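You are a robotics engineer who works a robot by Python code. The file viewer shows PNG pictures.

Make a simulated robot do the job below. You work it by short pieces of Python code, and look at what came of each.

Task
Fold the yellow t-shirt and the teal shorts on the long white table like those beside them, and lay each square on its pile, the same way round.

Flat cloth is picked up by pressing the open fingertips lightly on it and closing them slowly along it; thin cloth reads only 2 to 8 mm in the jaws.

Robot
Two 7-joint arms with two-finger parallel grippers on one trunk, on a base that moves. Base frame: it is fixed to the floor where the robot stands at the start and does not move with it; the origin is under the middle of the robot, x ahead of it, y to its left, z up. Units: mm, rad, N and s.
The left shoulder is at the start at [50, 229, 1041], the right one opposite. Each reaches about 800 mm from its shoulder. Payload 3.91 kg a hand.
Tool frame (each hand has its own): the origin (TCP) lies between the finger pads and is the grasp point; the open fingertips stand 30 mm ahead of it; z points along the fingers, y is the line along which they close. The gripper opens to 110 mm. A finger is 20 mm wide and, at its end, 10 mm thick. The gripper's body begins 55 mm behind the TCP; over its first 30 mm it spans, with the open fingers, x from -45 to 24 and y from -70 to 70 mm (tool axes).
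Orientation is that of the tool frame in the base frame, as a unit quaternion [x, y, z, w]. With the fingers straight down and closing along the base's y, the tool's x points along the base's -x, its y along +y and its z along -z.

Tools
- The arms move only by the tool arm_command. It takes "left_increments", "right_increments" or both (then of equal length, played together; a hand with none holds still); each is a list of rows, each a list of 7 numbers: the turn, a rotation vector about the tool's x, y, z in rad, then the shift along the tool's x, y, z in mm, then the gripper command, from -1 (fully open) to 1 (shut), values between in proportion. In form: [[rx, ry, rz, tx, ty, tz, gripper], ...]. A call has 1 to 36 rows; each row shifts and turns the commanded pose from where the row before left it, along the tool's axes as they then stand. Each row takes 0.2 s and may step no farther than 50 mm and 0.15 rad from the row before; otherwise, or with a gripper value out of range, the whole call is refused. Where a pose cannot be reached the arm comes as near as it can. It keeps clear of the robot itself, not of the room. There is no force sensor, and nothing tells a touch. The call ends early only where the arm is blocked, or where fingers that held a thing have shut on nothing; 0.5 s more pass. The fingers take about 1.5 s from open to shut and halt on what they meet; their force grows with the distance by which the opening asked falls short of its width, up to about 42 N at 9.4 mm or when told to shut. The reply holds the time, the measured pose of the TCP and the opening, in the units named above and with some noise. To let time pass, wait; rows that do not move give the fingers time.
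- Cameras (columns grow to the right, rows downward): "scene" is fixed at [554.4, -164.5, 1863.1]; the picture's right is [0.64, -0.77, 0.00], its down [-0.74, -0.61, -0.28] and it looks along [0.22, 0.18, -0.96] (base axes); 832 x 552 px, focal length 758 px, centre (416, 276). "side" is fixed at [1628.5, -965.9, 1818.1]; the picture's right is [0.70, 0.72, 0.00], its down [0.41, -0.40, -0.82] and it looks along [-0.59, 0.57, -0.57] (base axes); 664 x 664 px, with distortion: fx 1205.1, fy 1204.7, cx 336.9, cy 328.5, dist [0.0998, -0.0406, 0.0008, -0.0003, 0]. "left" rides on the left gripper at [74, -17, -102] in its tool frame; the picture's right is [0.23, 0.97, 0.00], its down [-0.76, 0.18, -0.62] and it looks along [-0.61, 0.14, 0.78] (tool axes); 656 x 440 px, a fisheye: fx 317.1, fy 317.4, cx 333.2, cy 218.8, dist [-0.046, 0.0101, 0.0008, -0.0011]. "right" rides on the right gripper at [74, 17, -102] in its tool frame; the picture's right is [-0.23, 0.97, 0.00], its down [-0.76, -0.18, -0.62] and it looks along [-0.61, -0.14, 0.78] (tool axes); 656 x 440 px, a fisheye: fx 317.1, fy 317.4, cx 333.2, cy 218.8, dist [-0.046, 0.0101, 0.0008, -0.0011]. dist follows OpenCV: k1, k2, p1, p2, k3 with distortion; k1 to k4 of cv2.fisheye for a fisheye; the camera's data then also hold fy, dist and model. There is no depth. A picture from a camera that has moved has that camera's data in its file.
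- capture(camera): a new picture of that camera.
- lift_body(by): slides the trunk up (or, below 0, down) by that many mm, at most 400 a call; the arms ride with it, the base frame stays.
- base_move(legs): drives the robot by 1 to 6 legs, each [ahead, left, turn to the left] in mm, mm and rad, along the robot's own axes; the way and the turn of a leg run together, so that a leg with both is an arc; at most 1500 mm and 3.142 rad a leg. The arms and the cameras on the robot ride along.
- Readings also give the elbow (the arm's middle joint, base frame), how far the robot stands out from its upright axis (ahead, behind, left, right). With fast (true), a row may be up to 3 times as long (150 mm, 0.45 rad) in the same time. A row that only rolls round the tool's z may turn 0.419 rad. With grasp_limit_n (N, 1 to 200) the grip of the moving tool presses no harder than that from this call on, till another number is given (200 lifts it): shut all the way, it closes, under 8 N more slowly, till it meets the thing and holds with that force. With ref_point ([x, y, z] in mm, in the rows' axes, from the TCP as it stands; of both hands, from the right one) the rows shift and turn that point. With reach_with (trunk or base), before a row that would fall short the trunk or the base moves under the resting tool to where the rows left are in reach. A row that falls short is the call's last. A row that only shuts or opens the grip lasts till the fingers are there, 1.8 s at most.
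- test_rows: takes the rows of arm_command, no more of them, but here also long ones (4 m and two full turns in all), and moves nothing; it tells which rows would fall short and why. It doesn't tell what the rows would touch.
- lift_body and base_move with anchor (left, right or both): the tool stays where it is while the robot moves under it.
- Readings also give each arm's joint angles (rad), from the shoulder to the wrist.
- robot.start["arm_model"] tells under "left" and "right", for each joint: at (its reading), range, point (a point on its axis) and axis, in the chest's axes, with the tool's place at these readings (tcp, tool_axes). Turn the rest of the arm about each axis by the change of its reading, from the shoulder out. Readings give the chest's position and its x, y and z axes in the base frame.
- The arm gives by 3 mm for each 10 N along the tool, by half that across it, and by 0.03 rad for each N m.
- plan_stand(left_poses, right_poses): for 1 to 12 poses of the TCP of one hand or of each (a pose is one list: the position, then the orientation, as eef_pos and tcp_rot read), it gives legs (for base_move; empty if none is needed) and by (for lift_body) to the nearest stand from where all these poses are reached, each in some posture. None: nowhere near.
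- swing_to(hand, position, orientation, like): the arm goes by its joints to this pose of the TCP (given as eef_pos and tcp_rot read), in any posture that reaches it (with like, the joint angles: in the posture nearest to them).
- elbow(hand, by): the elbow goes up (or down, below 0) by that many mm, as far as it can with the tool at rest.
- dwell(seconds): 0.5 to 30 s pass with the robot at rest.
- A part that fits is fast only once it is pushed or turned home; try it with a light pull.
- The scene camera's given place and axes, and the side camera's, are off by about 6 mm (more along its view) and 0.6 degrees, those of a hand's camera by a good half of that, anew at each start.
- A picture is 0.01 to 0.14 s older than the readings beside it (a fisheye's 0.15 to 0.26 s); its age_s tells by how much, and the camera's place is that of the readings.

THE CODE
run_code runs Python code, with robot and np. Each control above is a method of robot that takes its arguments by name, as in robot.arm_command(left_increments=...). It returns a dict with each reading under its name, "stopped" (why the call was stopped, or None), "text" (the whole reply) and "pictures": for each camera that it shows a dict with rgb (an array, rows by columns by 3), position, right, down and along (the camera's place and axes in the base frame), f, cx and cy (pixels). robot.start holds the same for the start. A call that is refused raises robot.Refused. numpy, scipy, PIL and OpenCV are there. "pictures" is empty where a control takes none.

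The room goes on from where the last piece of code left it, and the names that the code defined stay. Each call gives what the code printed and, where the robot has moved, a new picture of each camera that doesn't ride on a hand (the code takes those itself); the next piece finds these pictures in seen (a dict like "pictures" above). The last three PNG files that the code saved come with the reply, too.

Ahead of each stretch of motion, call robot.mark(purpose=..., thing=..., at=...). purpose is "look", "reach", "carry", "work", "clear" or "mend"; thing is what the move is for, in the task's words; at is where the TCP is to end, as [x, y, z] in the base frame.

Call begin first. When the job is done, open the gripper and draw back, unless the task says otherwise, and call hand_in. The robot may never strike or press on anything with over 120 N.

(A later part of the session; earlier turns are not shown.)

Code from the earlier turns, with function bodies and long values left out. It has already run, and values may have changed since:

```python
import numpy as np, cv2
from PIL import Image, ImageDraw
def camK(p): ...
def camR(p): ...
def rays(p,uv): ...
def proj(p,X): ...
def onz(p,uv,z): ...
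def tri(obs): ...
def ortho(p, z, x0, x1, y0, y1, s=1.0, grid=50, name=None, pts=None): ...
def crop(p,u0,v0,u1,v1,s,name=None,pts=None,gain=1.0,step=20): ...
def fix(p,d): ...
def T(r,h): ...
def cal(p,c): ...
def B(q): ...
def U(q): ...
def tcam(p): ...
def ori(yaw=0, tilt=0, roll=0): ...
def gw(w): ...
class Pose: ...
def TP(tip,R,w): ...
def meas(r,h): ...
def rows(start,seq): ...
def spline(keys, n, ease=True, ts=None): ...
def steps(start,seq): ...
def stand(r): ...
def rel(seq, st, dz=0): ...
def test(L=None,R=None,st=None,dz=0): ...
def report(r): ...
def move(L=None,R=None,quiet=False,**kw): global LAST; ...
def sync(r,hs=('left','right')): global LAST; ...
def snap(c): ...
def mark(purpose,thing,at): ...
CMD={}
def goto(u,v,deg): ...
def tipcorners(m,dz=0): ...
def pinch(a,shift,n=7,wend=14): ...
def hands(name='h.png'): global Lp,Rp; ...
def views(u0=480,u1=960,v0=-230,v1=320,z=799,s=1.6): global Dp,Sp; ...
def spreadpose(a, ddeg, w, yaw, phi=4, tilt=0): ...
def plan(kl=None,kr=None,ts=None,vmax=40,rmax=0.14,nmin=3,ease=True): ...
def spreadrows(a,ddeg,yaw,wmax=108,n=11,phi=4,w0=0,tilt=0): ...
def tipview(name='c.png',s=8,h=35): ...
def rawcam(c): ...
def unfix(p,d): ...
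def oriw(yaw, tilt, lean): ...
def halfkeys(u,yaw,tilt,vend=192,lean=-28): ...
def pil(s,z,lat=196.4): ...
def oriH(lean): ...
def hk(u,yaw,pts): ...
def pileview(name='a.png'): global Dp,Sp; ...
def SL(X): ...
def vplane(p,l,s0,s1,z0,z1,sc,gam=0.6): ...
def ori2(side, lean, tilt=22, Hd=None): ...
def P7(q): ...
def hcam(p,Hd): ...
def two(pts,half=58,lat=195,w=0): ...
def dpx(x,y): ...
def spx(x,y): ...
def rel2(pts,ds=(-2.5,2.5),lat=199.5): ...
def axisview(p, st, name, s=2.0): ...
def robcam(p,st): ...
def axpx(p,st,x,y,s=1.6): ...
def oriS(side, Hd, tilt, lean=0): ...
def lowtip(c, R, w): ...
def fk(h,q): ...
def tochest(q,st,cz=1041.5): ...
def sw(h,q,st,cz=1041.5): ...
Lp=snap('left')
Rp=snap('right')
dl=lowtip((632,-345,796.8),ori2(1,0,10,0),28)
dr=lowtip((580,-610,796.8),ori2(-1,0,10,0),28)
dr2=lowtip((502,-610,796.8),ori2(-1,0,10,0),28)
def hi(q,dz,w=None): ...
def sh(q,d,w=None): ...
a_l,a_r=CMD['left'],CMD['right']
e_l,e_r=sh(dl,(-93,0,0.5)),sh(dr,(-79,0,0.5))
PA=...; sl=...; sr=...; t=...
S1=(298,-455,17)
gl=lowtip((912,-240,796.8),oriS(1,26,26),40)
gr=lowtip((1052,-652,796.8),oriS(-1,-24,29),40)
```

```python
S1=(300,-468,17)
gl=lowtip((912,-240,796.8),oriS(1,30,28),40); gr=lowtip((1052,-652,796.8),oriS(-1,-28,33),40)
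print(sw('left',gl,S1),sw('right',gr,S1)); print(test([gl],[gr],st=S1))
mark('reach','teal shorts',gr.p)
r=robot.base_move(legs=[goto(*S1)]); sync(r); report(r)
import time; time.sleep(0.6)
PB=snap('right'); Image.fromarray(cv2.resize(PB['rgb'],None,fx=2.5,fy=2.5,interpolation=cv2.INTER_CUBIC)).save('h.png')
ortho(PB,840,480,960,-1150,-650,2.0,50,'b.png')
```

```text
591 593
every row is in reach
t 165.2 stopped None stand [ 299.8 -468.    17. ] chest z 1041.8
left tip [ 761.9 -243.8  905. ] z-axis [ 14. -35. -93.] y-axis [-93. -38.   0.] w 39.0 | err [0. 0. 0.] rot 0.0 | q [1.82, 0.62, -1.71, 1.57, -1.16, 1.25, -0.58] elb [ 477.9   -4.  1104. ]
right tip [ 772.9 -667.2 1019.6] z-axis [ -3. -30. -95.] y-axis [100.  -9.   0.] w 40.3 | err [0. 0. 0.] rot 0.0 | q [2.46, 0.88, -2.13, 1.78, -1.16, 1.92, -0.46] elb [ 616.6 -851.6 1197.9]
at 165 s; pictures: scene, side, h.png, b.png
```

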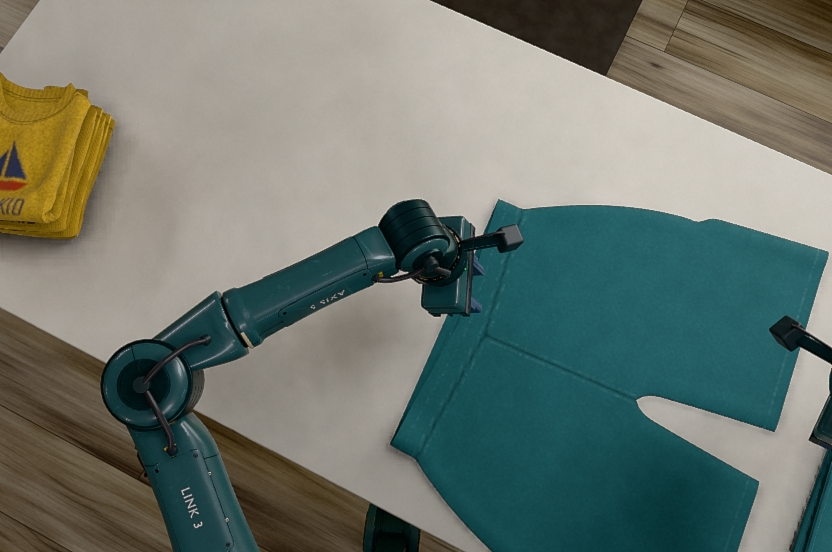

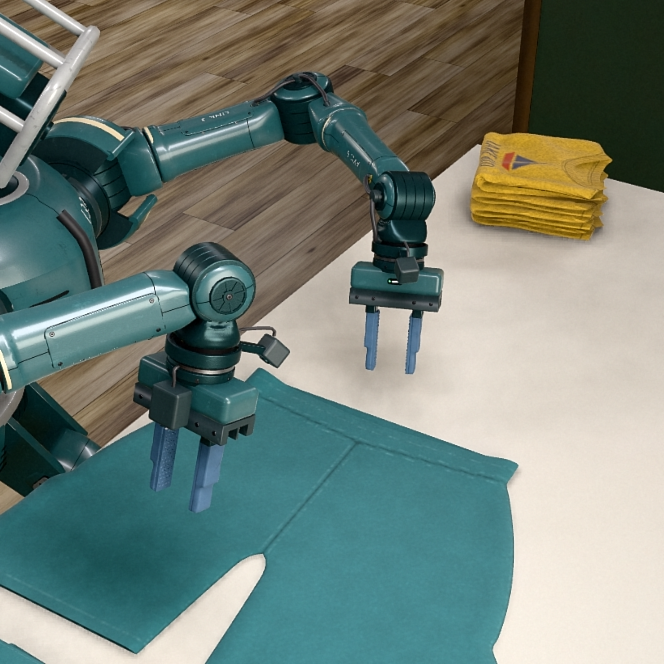

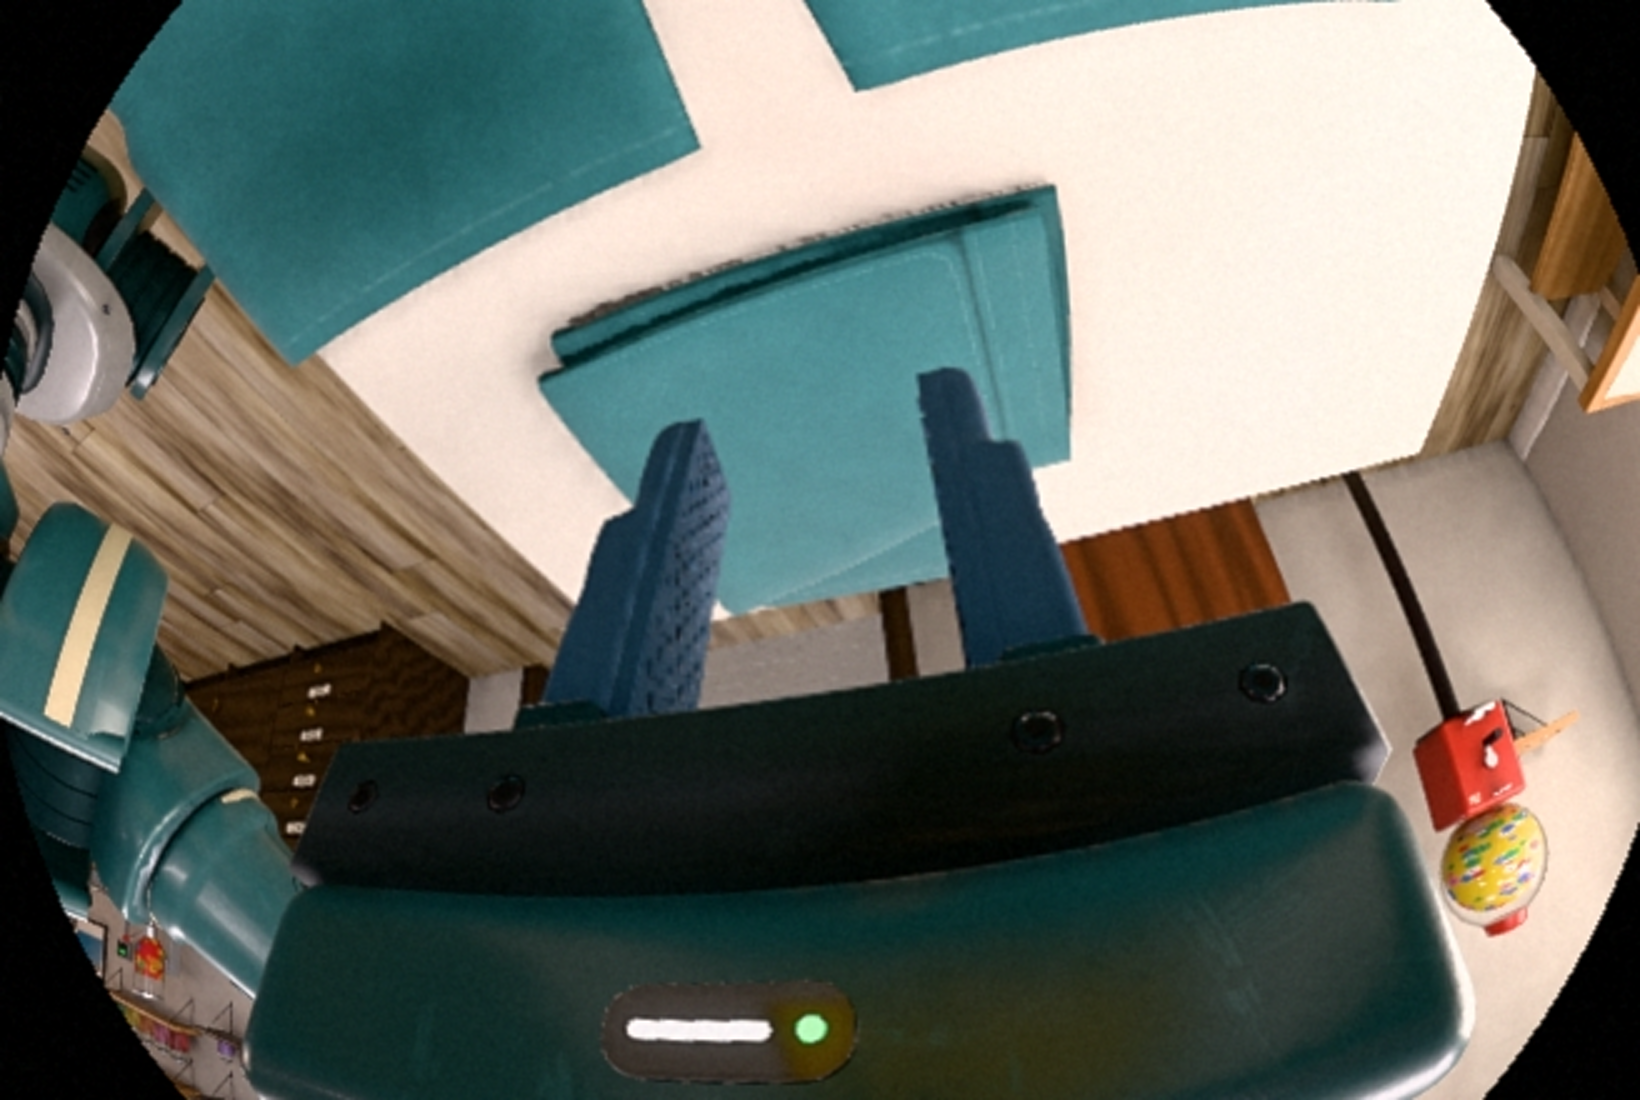

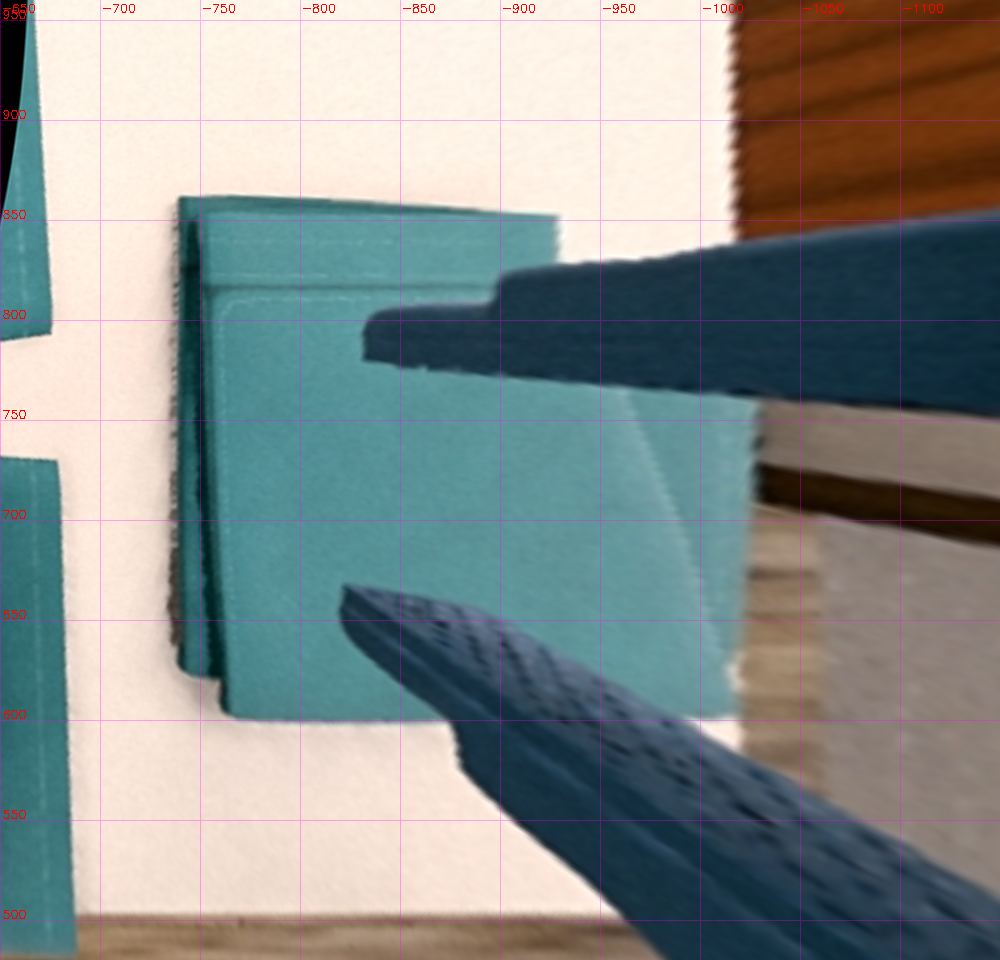

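```python
PC=snap('right'); print(np.abs(PC['rgb'].astype(float)-PB['rgb']).mean(), PC.get('age_s'),PB.get('age_s'),PC['position'],PB['position'])
Sp=snap('scene'); Dp=snap('side')
Image.fromarray(np.hstack([ortho(PC,799,420,1100,-1120,-620,1.5,50),ortho(PA,799,420,1100,-1120,-620,1.5,50)])).save('a.png')
Image.fromarray(np.vstack([crop(PC,200,55,450,260,5),crop(PA,320,0,570,190,5)])).save('b.png')
```

```text
2.746834580561715 0.192 0.192 [ 802. -554. 1123.] [ 802. -554. 1123.]
at 165 s; pictures: a.png, b.png
```

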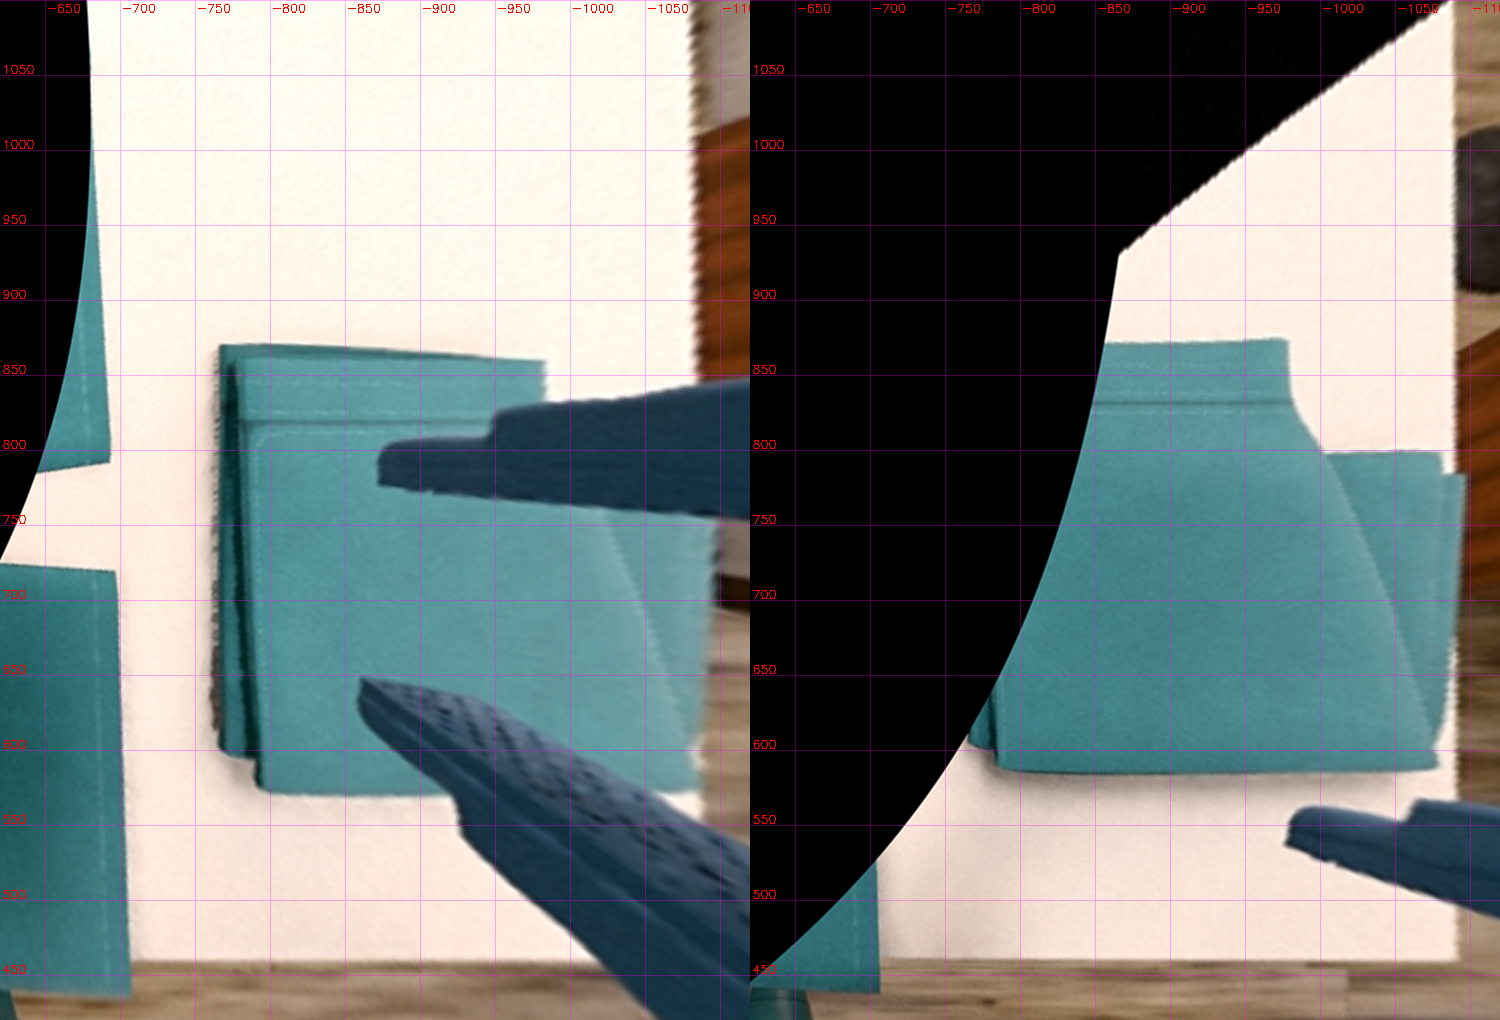

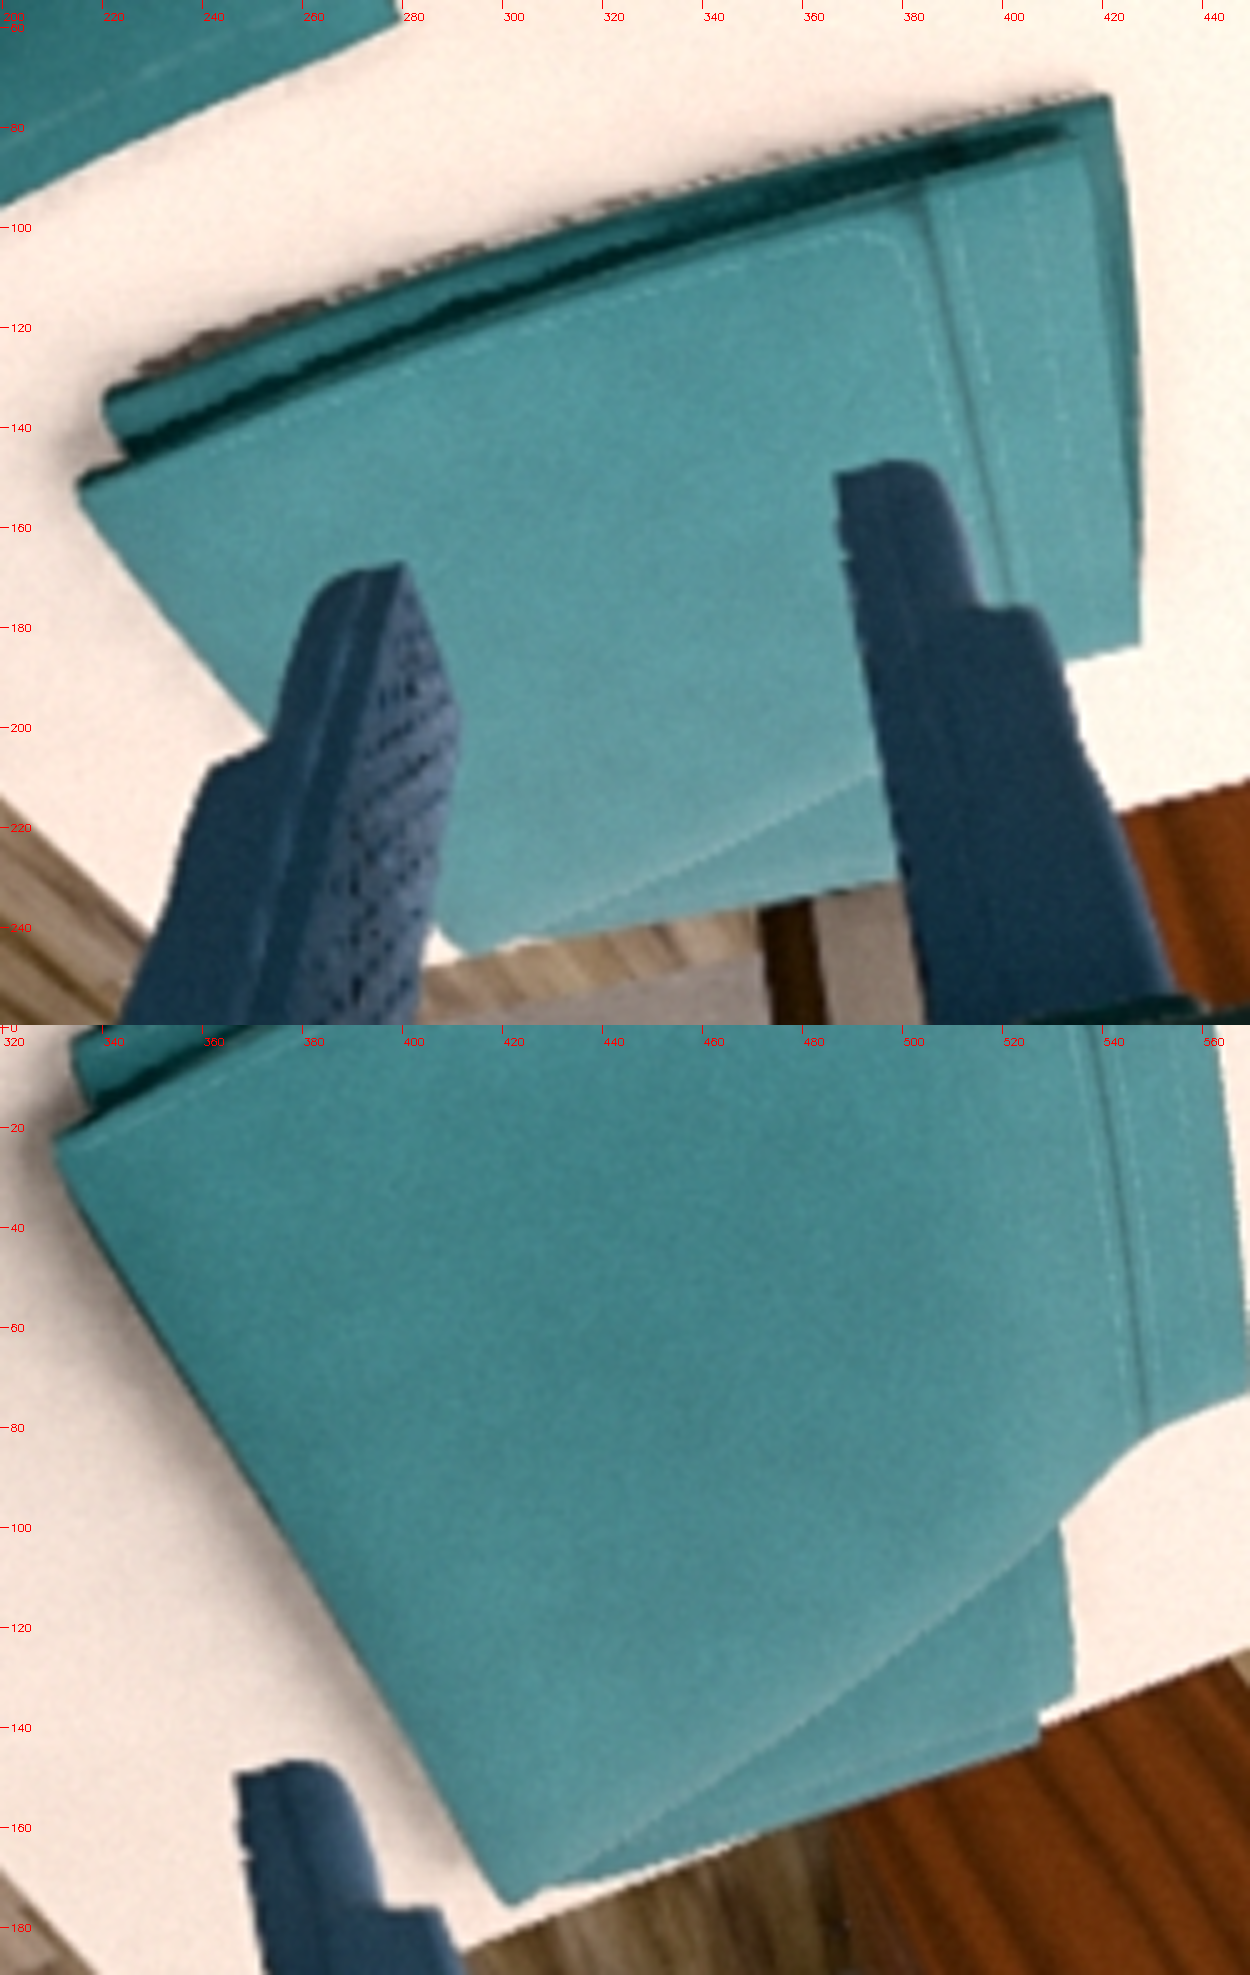

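```python
def pc(x,y): return (200+x/5-.5,55+y/5-.5)
def pa(x,y): return (320+x/5-.5,(y-1025)/5-.5)
for n,a,b in [('top NL',pc(77,492),pa(53,1142)),('top NR',pc(470,952),pa(512,1905)),('waist R',pc(1141,645),(570,72.8)),('low NL',pc(103,400),pa(71,1048))]:
    print(n,tri([(PC,a),(PA,b)]))
for z in (805,812,818,824):
    print(z,'hem up',onz(PA,pa(1040,1742),z)[0],'hem low',onz(PA,pa(1074,1697),z)[0],'waist L',onz(PC,pc(1083,145),z)[0],'low waist L',onz(PC,pc(1110,95),z)[0])
Image.fromarray(np.hstack([crop(Sp,460,170,580,260,7),crop(Sp,740,210,832,300,7)])).save('a.png')
Image.fromarray(np.hstack([ortho(Sp,799,860,1000,-300,-160,5,20),ortho(Dp,799,860,1000,-300,-160,5,20),ortho(Sp,799,980,1120,-740,-620,5,20)])).save('b.png')
```

```text
top NL (array([ 593.3, -774.4,  826.7]), [np.float64(0.3), np.float64(0.3)])
top NR (array([  592.6, -1045.7,   823. ]), [np.float64(1.2), np.float64(1.2)])
waist R (array([ 856.6, -955.3,  821.4]), [np.float64(1.3), np.float64(1.3)])
low NL (array([ 604.5, -763.9,  806.5]), [np.float64(0.8), np.float64(0.8)])
805 hem up [  781.5 -1089.2   805. ] hem low [  795.8 -1073.5   805. ] waist L [ 860.6 -775.3  805. ] low waist L [ 869.2 -762.3  805. ]
812 hem up [  778.2 -1080.    812. ] hem low [  792.2 -1064.7   812. ] waist L [ 859.3 -770.4  812. ] low waist L [ 867.7 -757.7  812. ]
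818 hem up [  775.4 -1072.2   818. ] hem low [  789.2 -1057.1   818. ] waist L [ 858.2 -766.2  818. ] low waist L [ 866.5 -753.8  818. ]
824 hem up [  772.6 -1064.3   824. ] hem low [  786.1 -1049.6   824. ] waist L [ 857.1 -762.   824. ] low waist L [ 865.2 -749.9  824. ]
at 165 s; pictures: a.png, b.png
```

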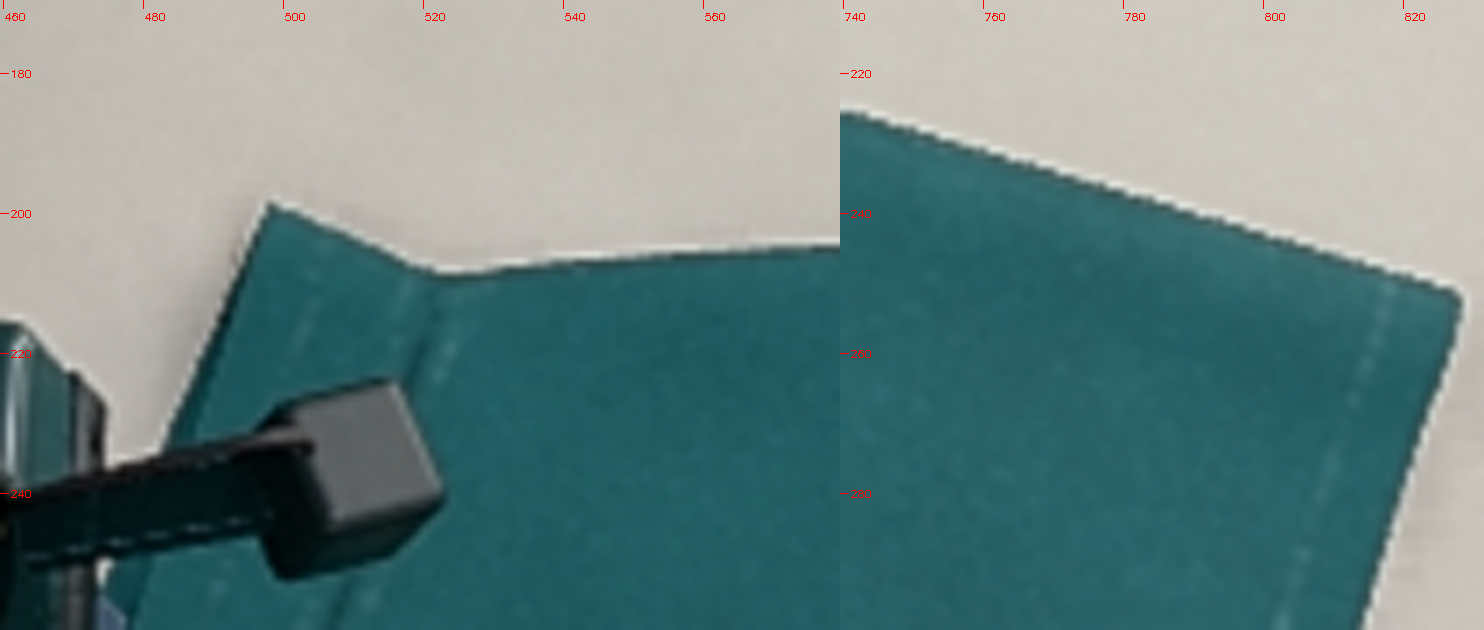

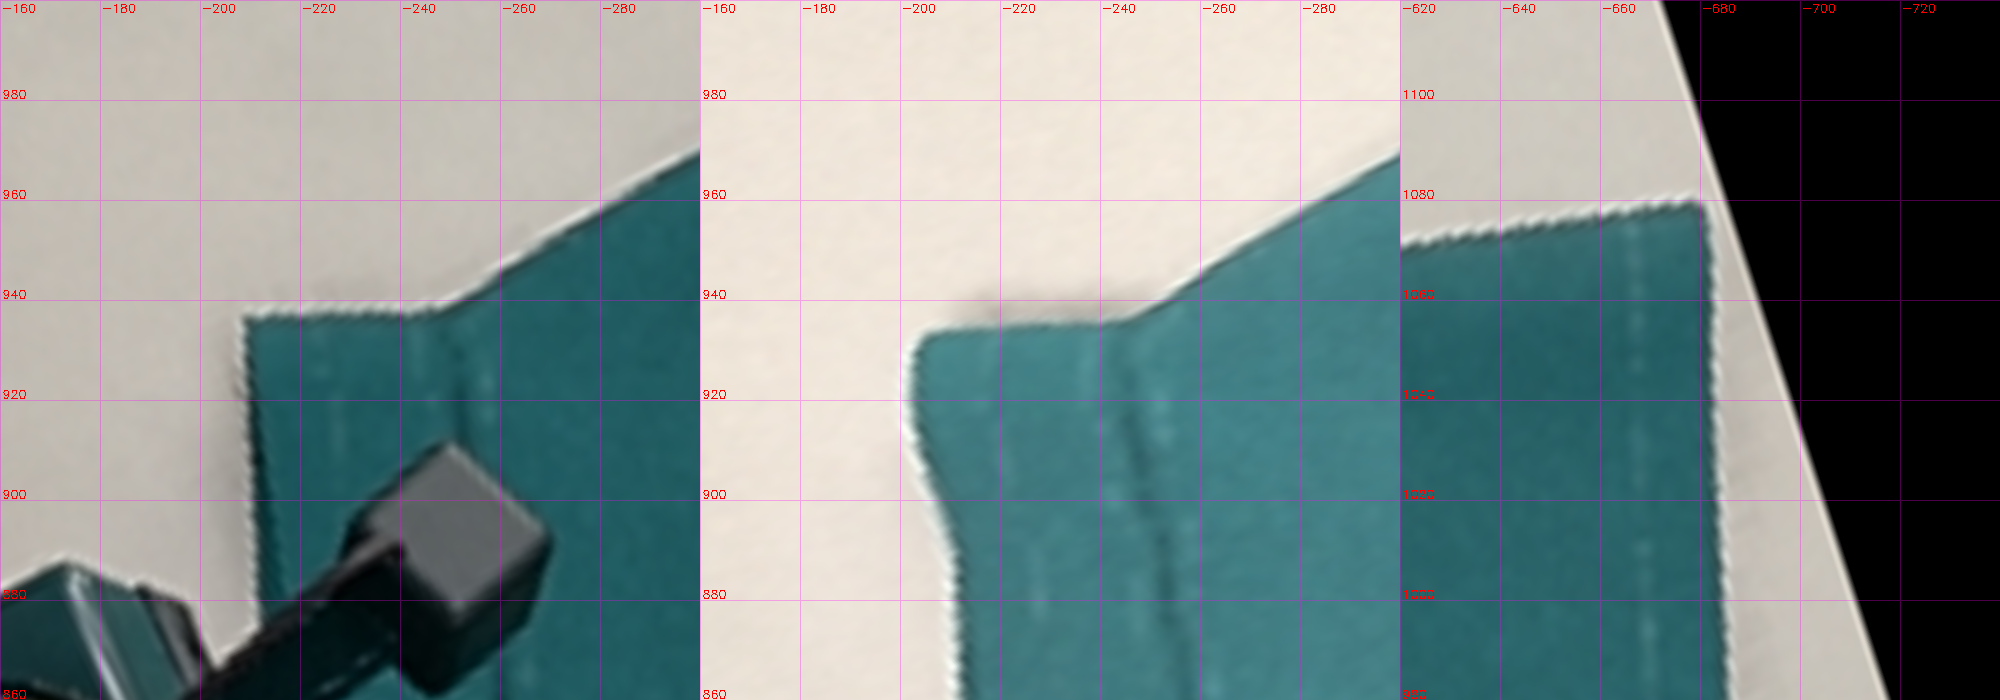

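```python
gl=lowtip((908,-236.5,796.8),oriS(1,30,28),40); gr=lowtip((1048,-654,796.8),oriS(-1,-28,33),40)
kl=[CMD['left'],sh(gl,(-45,0,75)),hi(gl,22)]; kr=[CMD['right'],TP(gr.tip+[-70,-5,105],oriS(-1,-23,22),40),hi(gr,22)]
sl,sr=plan(kl,kr,ts=[0,3,4.6],vmax=42)
t=test(sl+[gl],sr+[gr]); print(len(sl),t)
if t.startswith('every'):
    mark('reach','teal shorts',gr.p)
    r=move(sl,sr)
    hands()
    def fingers(q):
        y=q.R.apply([0,1,0]); x=q.R.apply([1,0,0])
        return [q.tip+sy*y*(q.w/2+d)+sx*x*10 for sy in (1,-1) for d in (0,10) for sx in (1,-1)]
    Image.fromarray(np.hstack([ortho(Lp,801,850,990,-310,-170,5,20,pts=fingers(gl)),ortho(Rp,799,980,1120,-730,-590,5,20,pts=fingers(gr))])).save('b.png')
```

```text
11 every row is in reach
t 168.2 stopped None stand [ 303.4 -469.6   16.8] chest z 1042.1
left tip [ 912.5 -243.7  823.4] z-axis [ 24. -41. -88.] y-axis [-87. -50.  -0.] w 39.0 | err [ 0.1  0.4 -0.1] rot 0.002 | q [1.56, 0.2, -1.66, 0.72, -1.13, 1.18, -0.91] elb [ 564.5 -107.7 1036. ]
right tip [1052.1 -646.4  824.5] z-axis [ 25.  48. -84.] y-axis [ 88. -47.  -0.] w 40.3 | err [0.1 0.2 0.2] rot 0.004 | q [1.61, 0.76, -1.84, 0.7, -0.87, 1.09, -1.02] elb [ 701.6 -795.7 1045.9]
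at 168 s; pictures: scene, side, h.png, b.png
```

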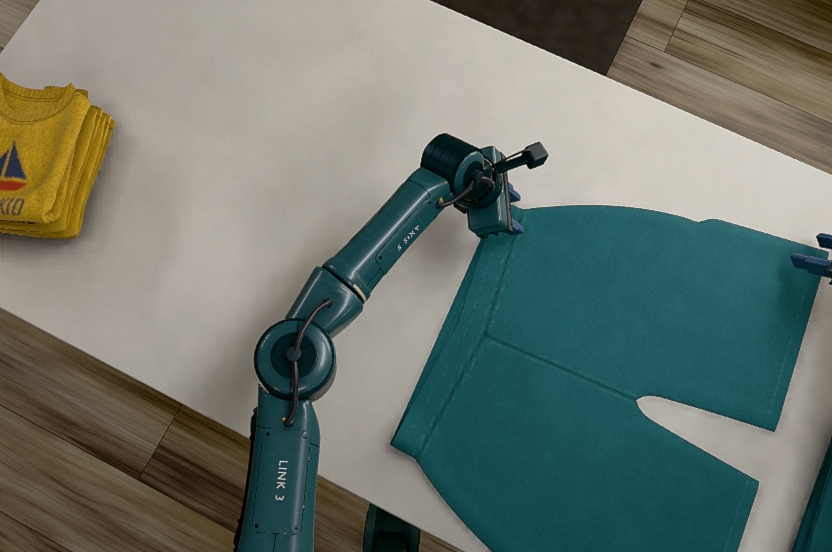

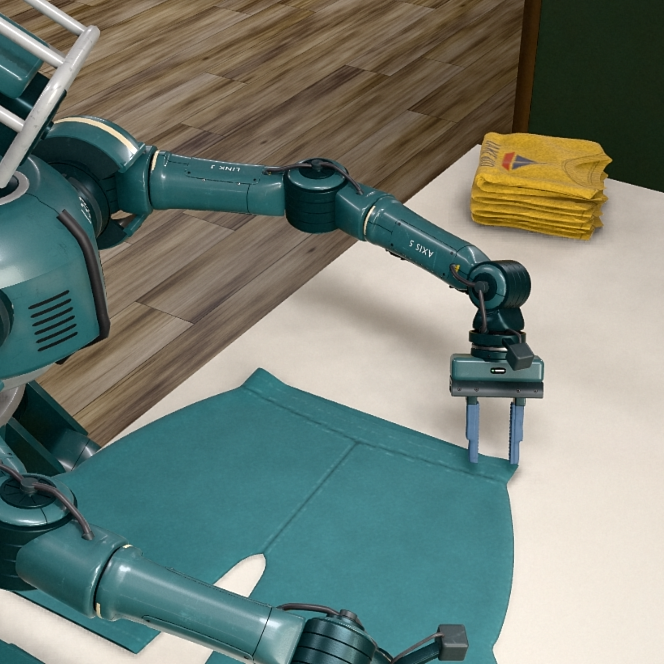

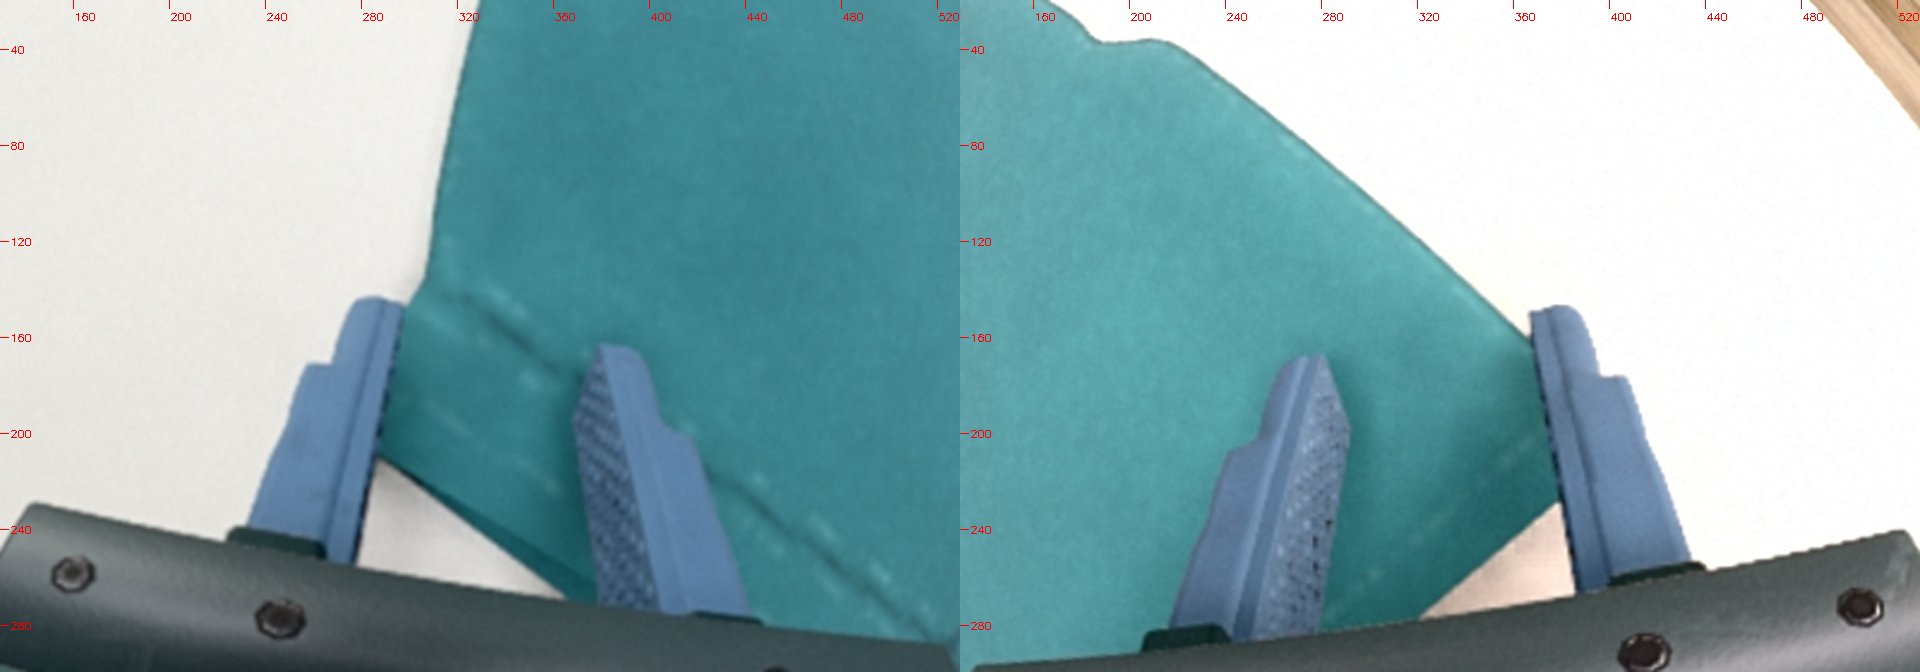

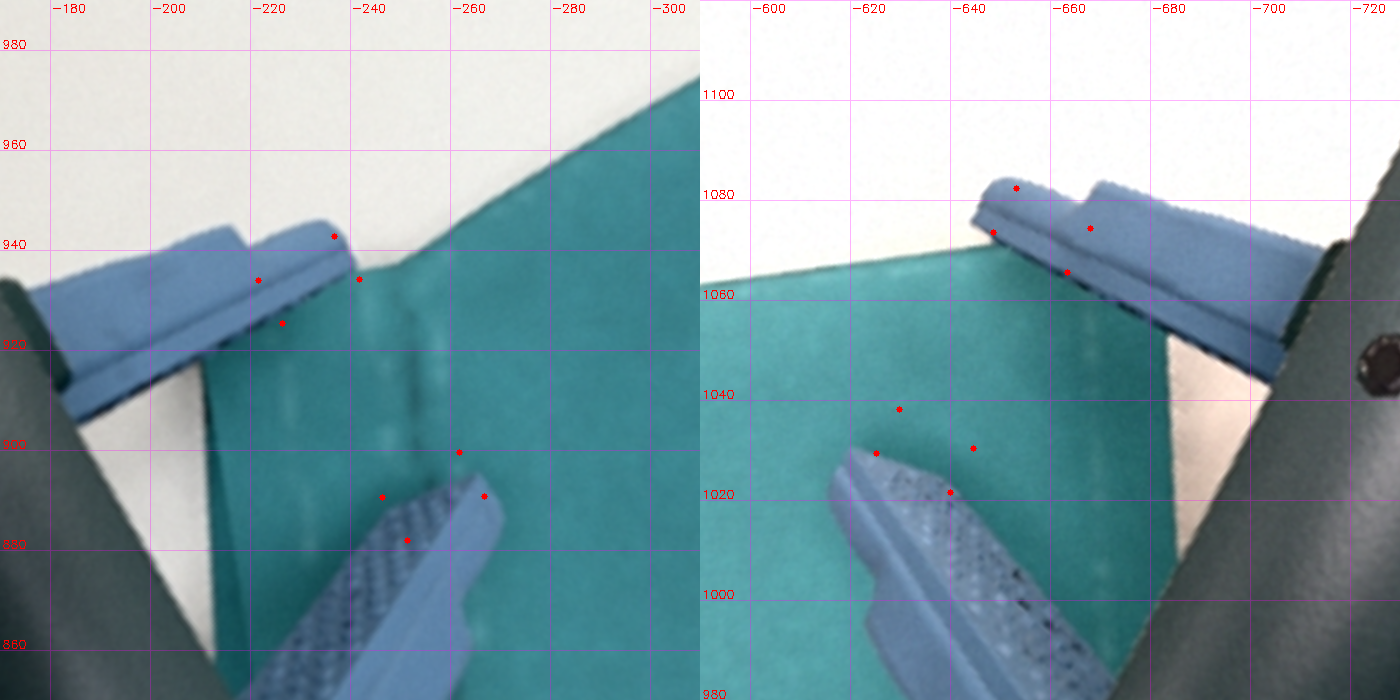

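```python
gr=sh(gr,(-1.3,0.7,0))
sl=[hi(gl,13),hi(gl,6),hi(gl,2),gl]; sr=[hi(gr,13),hi(gr,6),hi(gr,2),gr]
r=move(sl,sr); hands()
```

```text
t 169.9 stopped None stand [ 303.4 -469.6   16.8] chest z 1042.2
left tip [ 912.5 -243.6  804.3] z-axis [ 24. -41. -88.] y-axis [-87. -50.  -0.] w 39.0 | err [0.1 0.5 2.8] rot 0.004 | q [1.52, 0.19, -1.66, 0.7, -1.14, 1.16, -0.93] elb [ 565.1 -108.8 1026.1]
right tip [1050.3 -645.8  803. ] z-axis [ 26.  48. -84.] y-axis [ 88. -47.  -0.] w 40.3 | err [-0.3  0.1  0.8] rot 0.003 | q [1.56, 0.76, -1.83, 0.7, -0.87, 1.06, -1.04] elb [ 701.8 -795.8 1034.9]
at 170 s; pictures: scene, side, h.png
```

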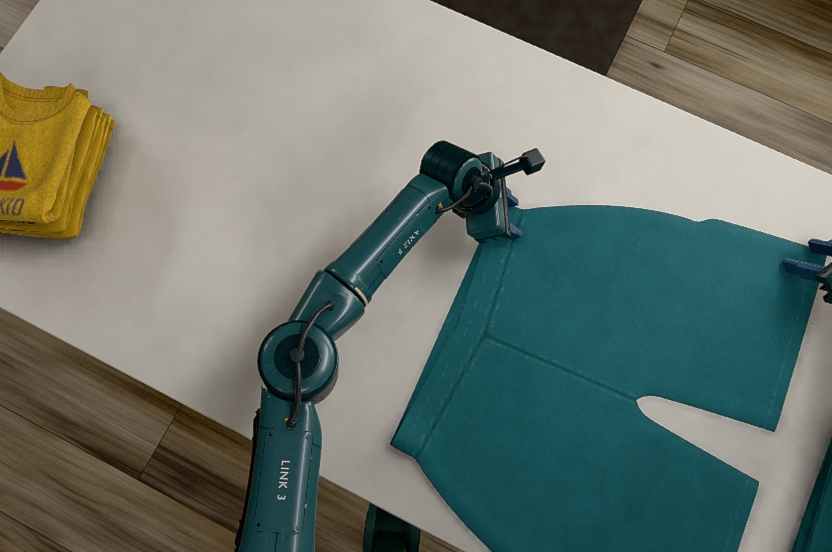

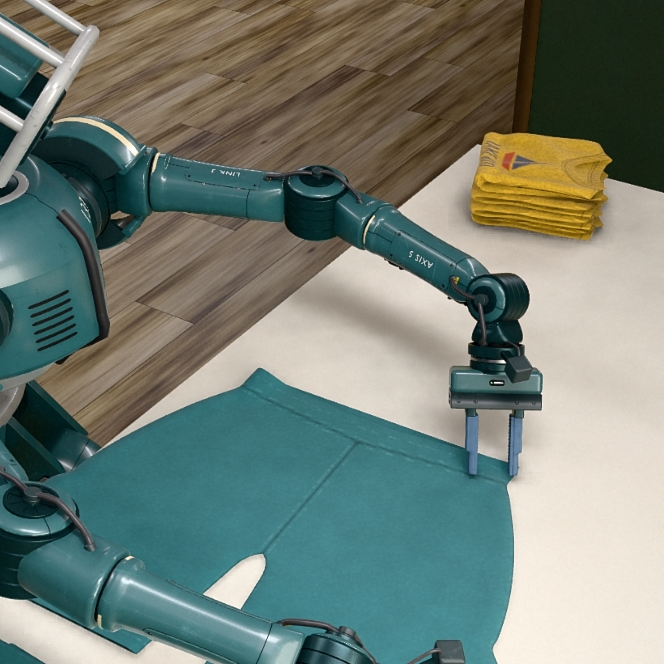

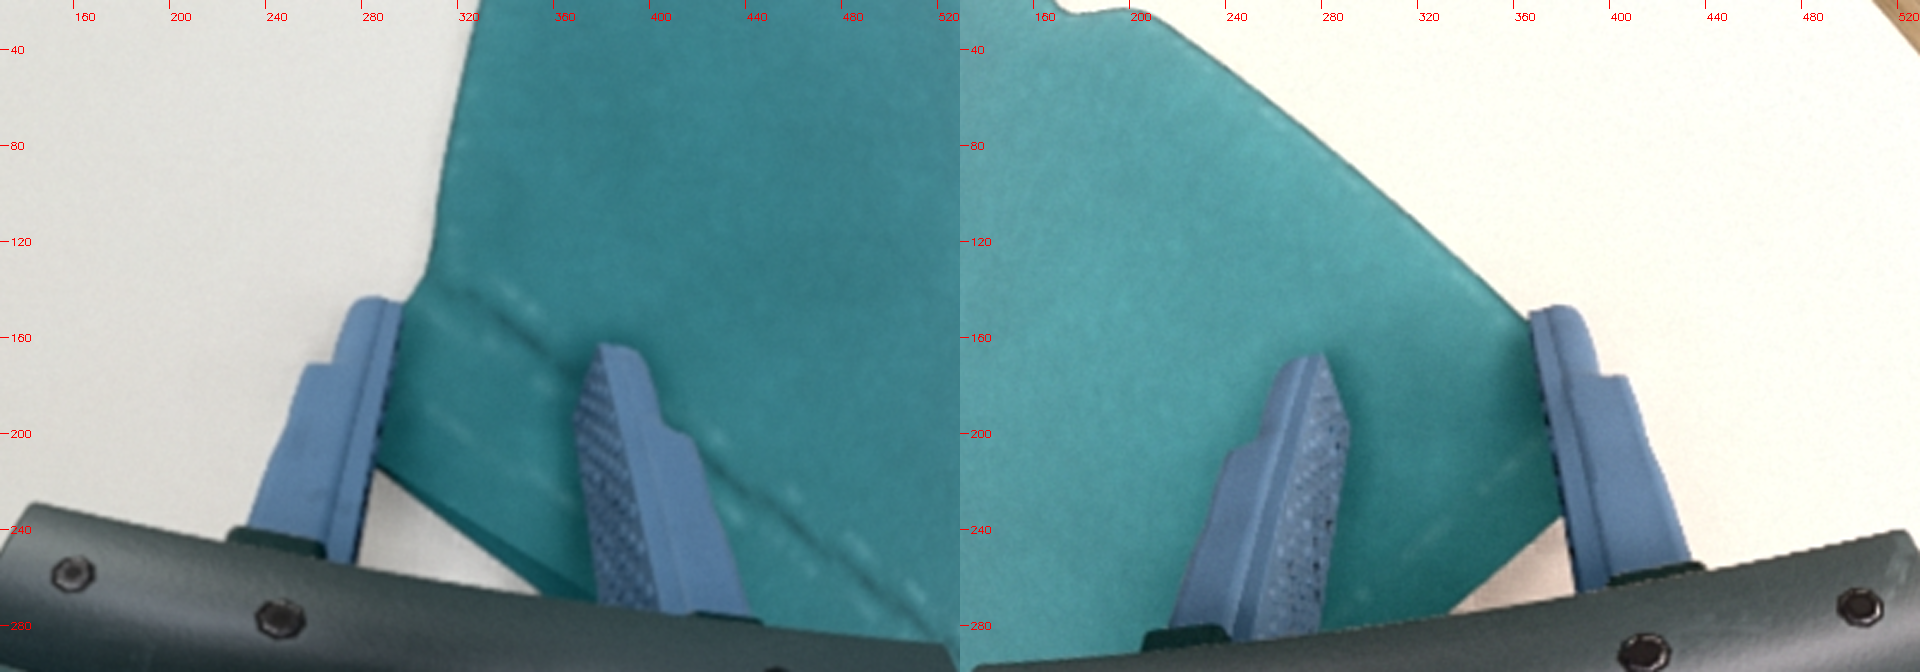

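```python
gl=hi(gl,-0.3); gr=hi(gr,-2.3)
dL=np.array([np.cos(np.radians(30)),np.sin(np.radians(30)),0]); dR=np.array([np.cos(np.radians(-28)),np.sin(np.radians(-28)),0])
sl=[gl]+pinch(gl,-16*dL); sr=[gr]+pinch(gr,-16*dR)
mark('work','teal shorts',sr[-1].p)
r=move(sl,sr); hands(); views(400,1160,-800,-150,799,1.3)
```

```text
t 172.0 stopped None stand [ 303.5 -469.6   16.8] chest z 1041.8
left tip [ 899.3 -252.   804.8] z-axis [ 24. -40. -88.] y-axis [-86. -50.  -1.] w 3.4 | err [0.7 0.2 3.6] rot 0.007 | q [1.54, 0.25, -1.67, 0.86, -1.17, 1.11, -0.84] elb [ 556.9  -91.5 1029. ]
right tip [1036.8 -637.8  803.5] z-axis [ 26.  48. -84.] y-axis [ 88. -47.   1.] w 3.1 | err [0.3 0.6 3.6] rot 0.007 | q [1.62, 0.82, -1.92, 0.86, -0.86, 0.98, -0.98] elb [ 693.5 -813.4 1046.1]
at 172 s; pictures: scene, side, h.png, a.png
```

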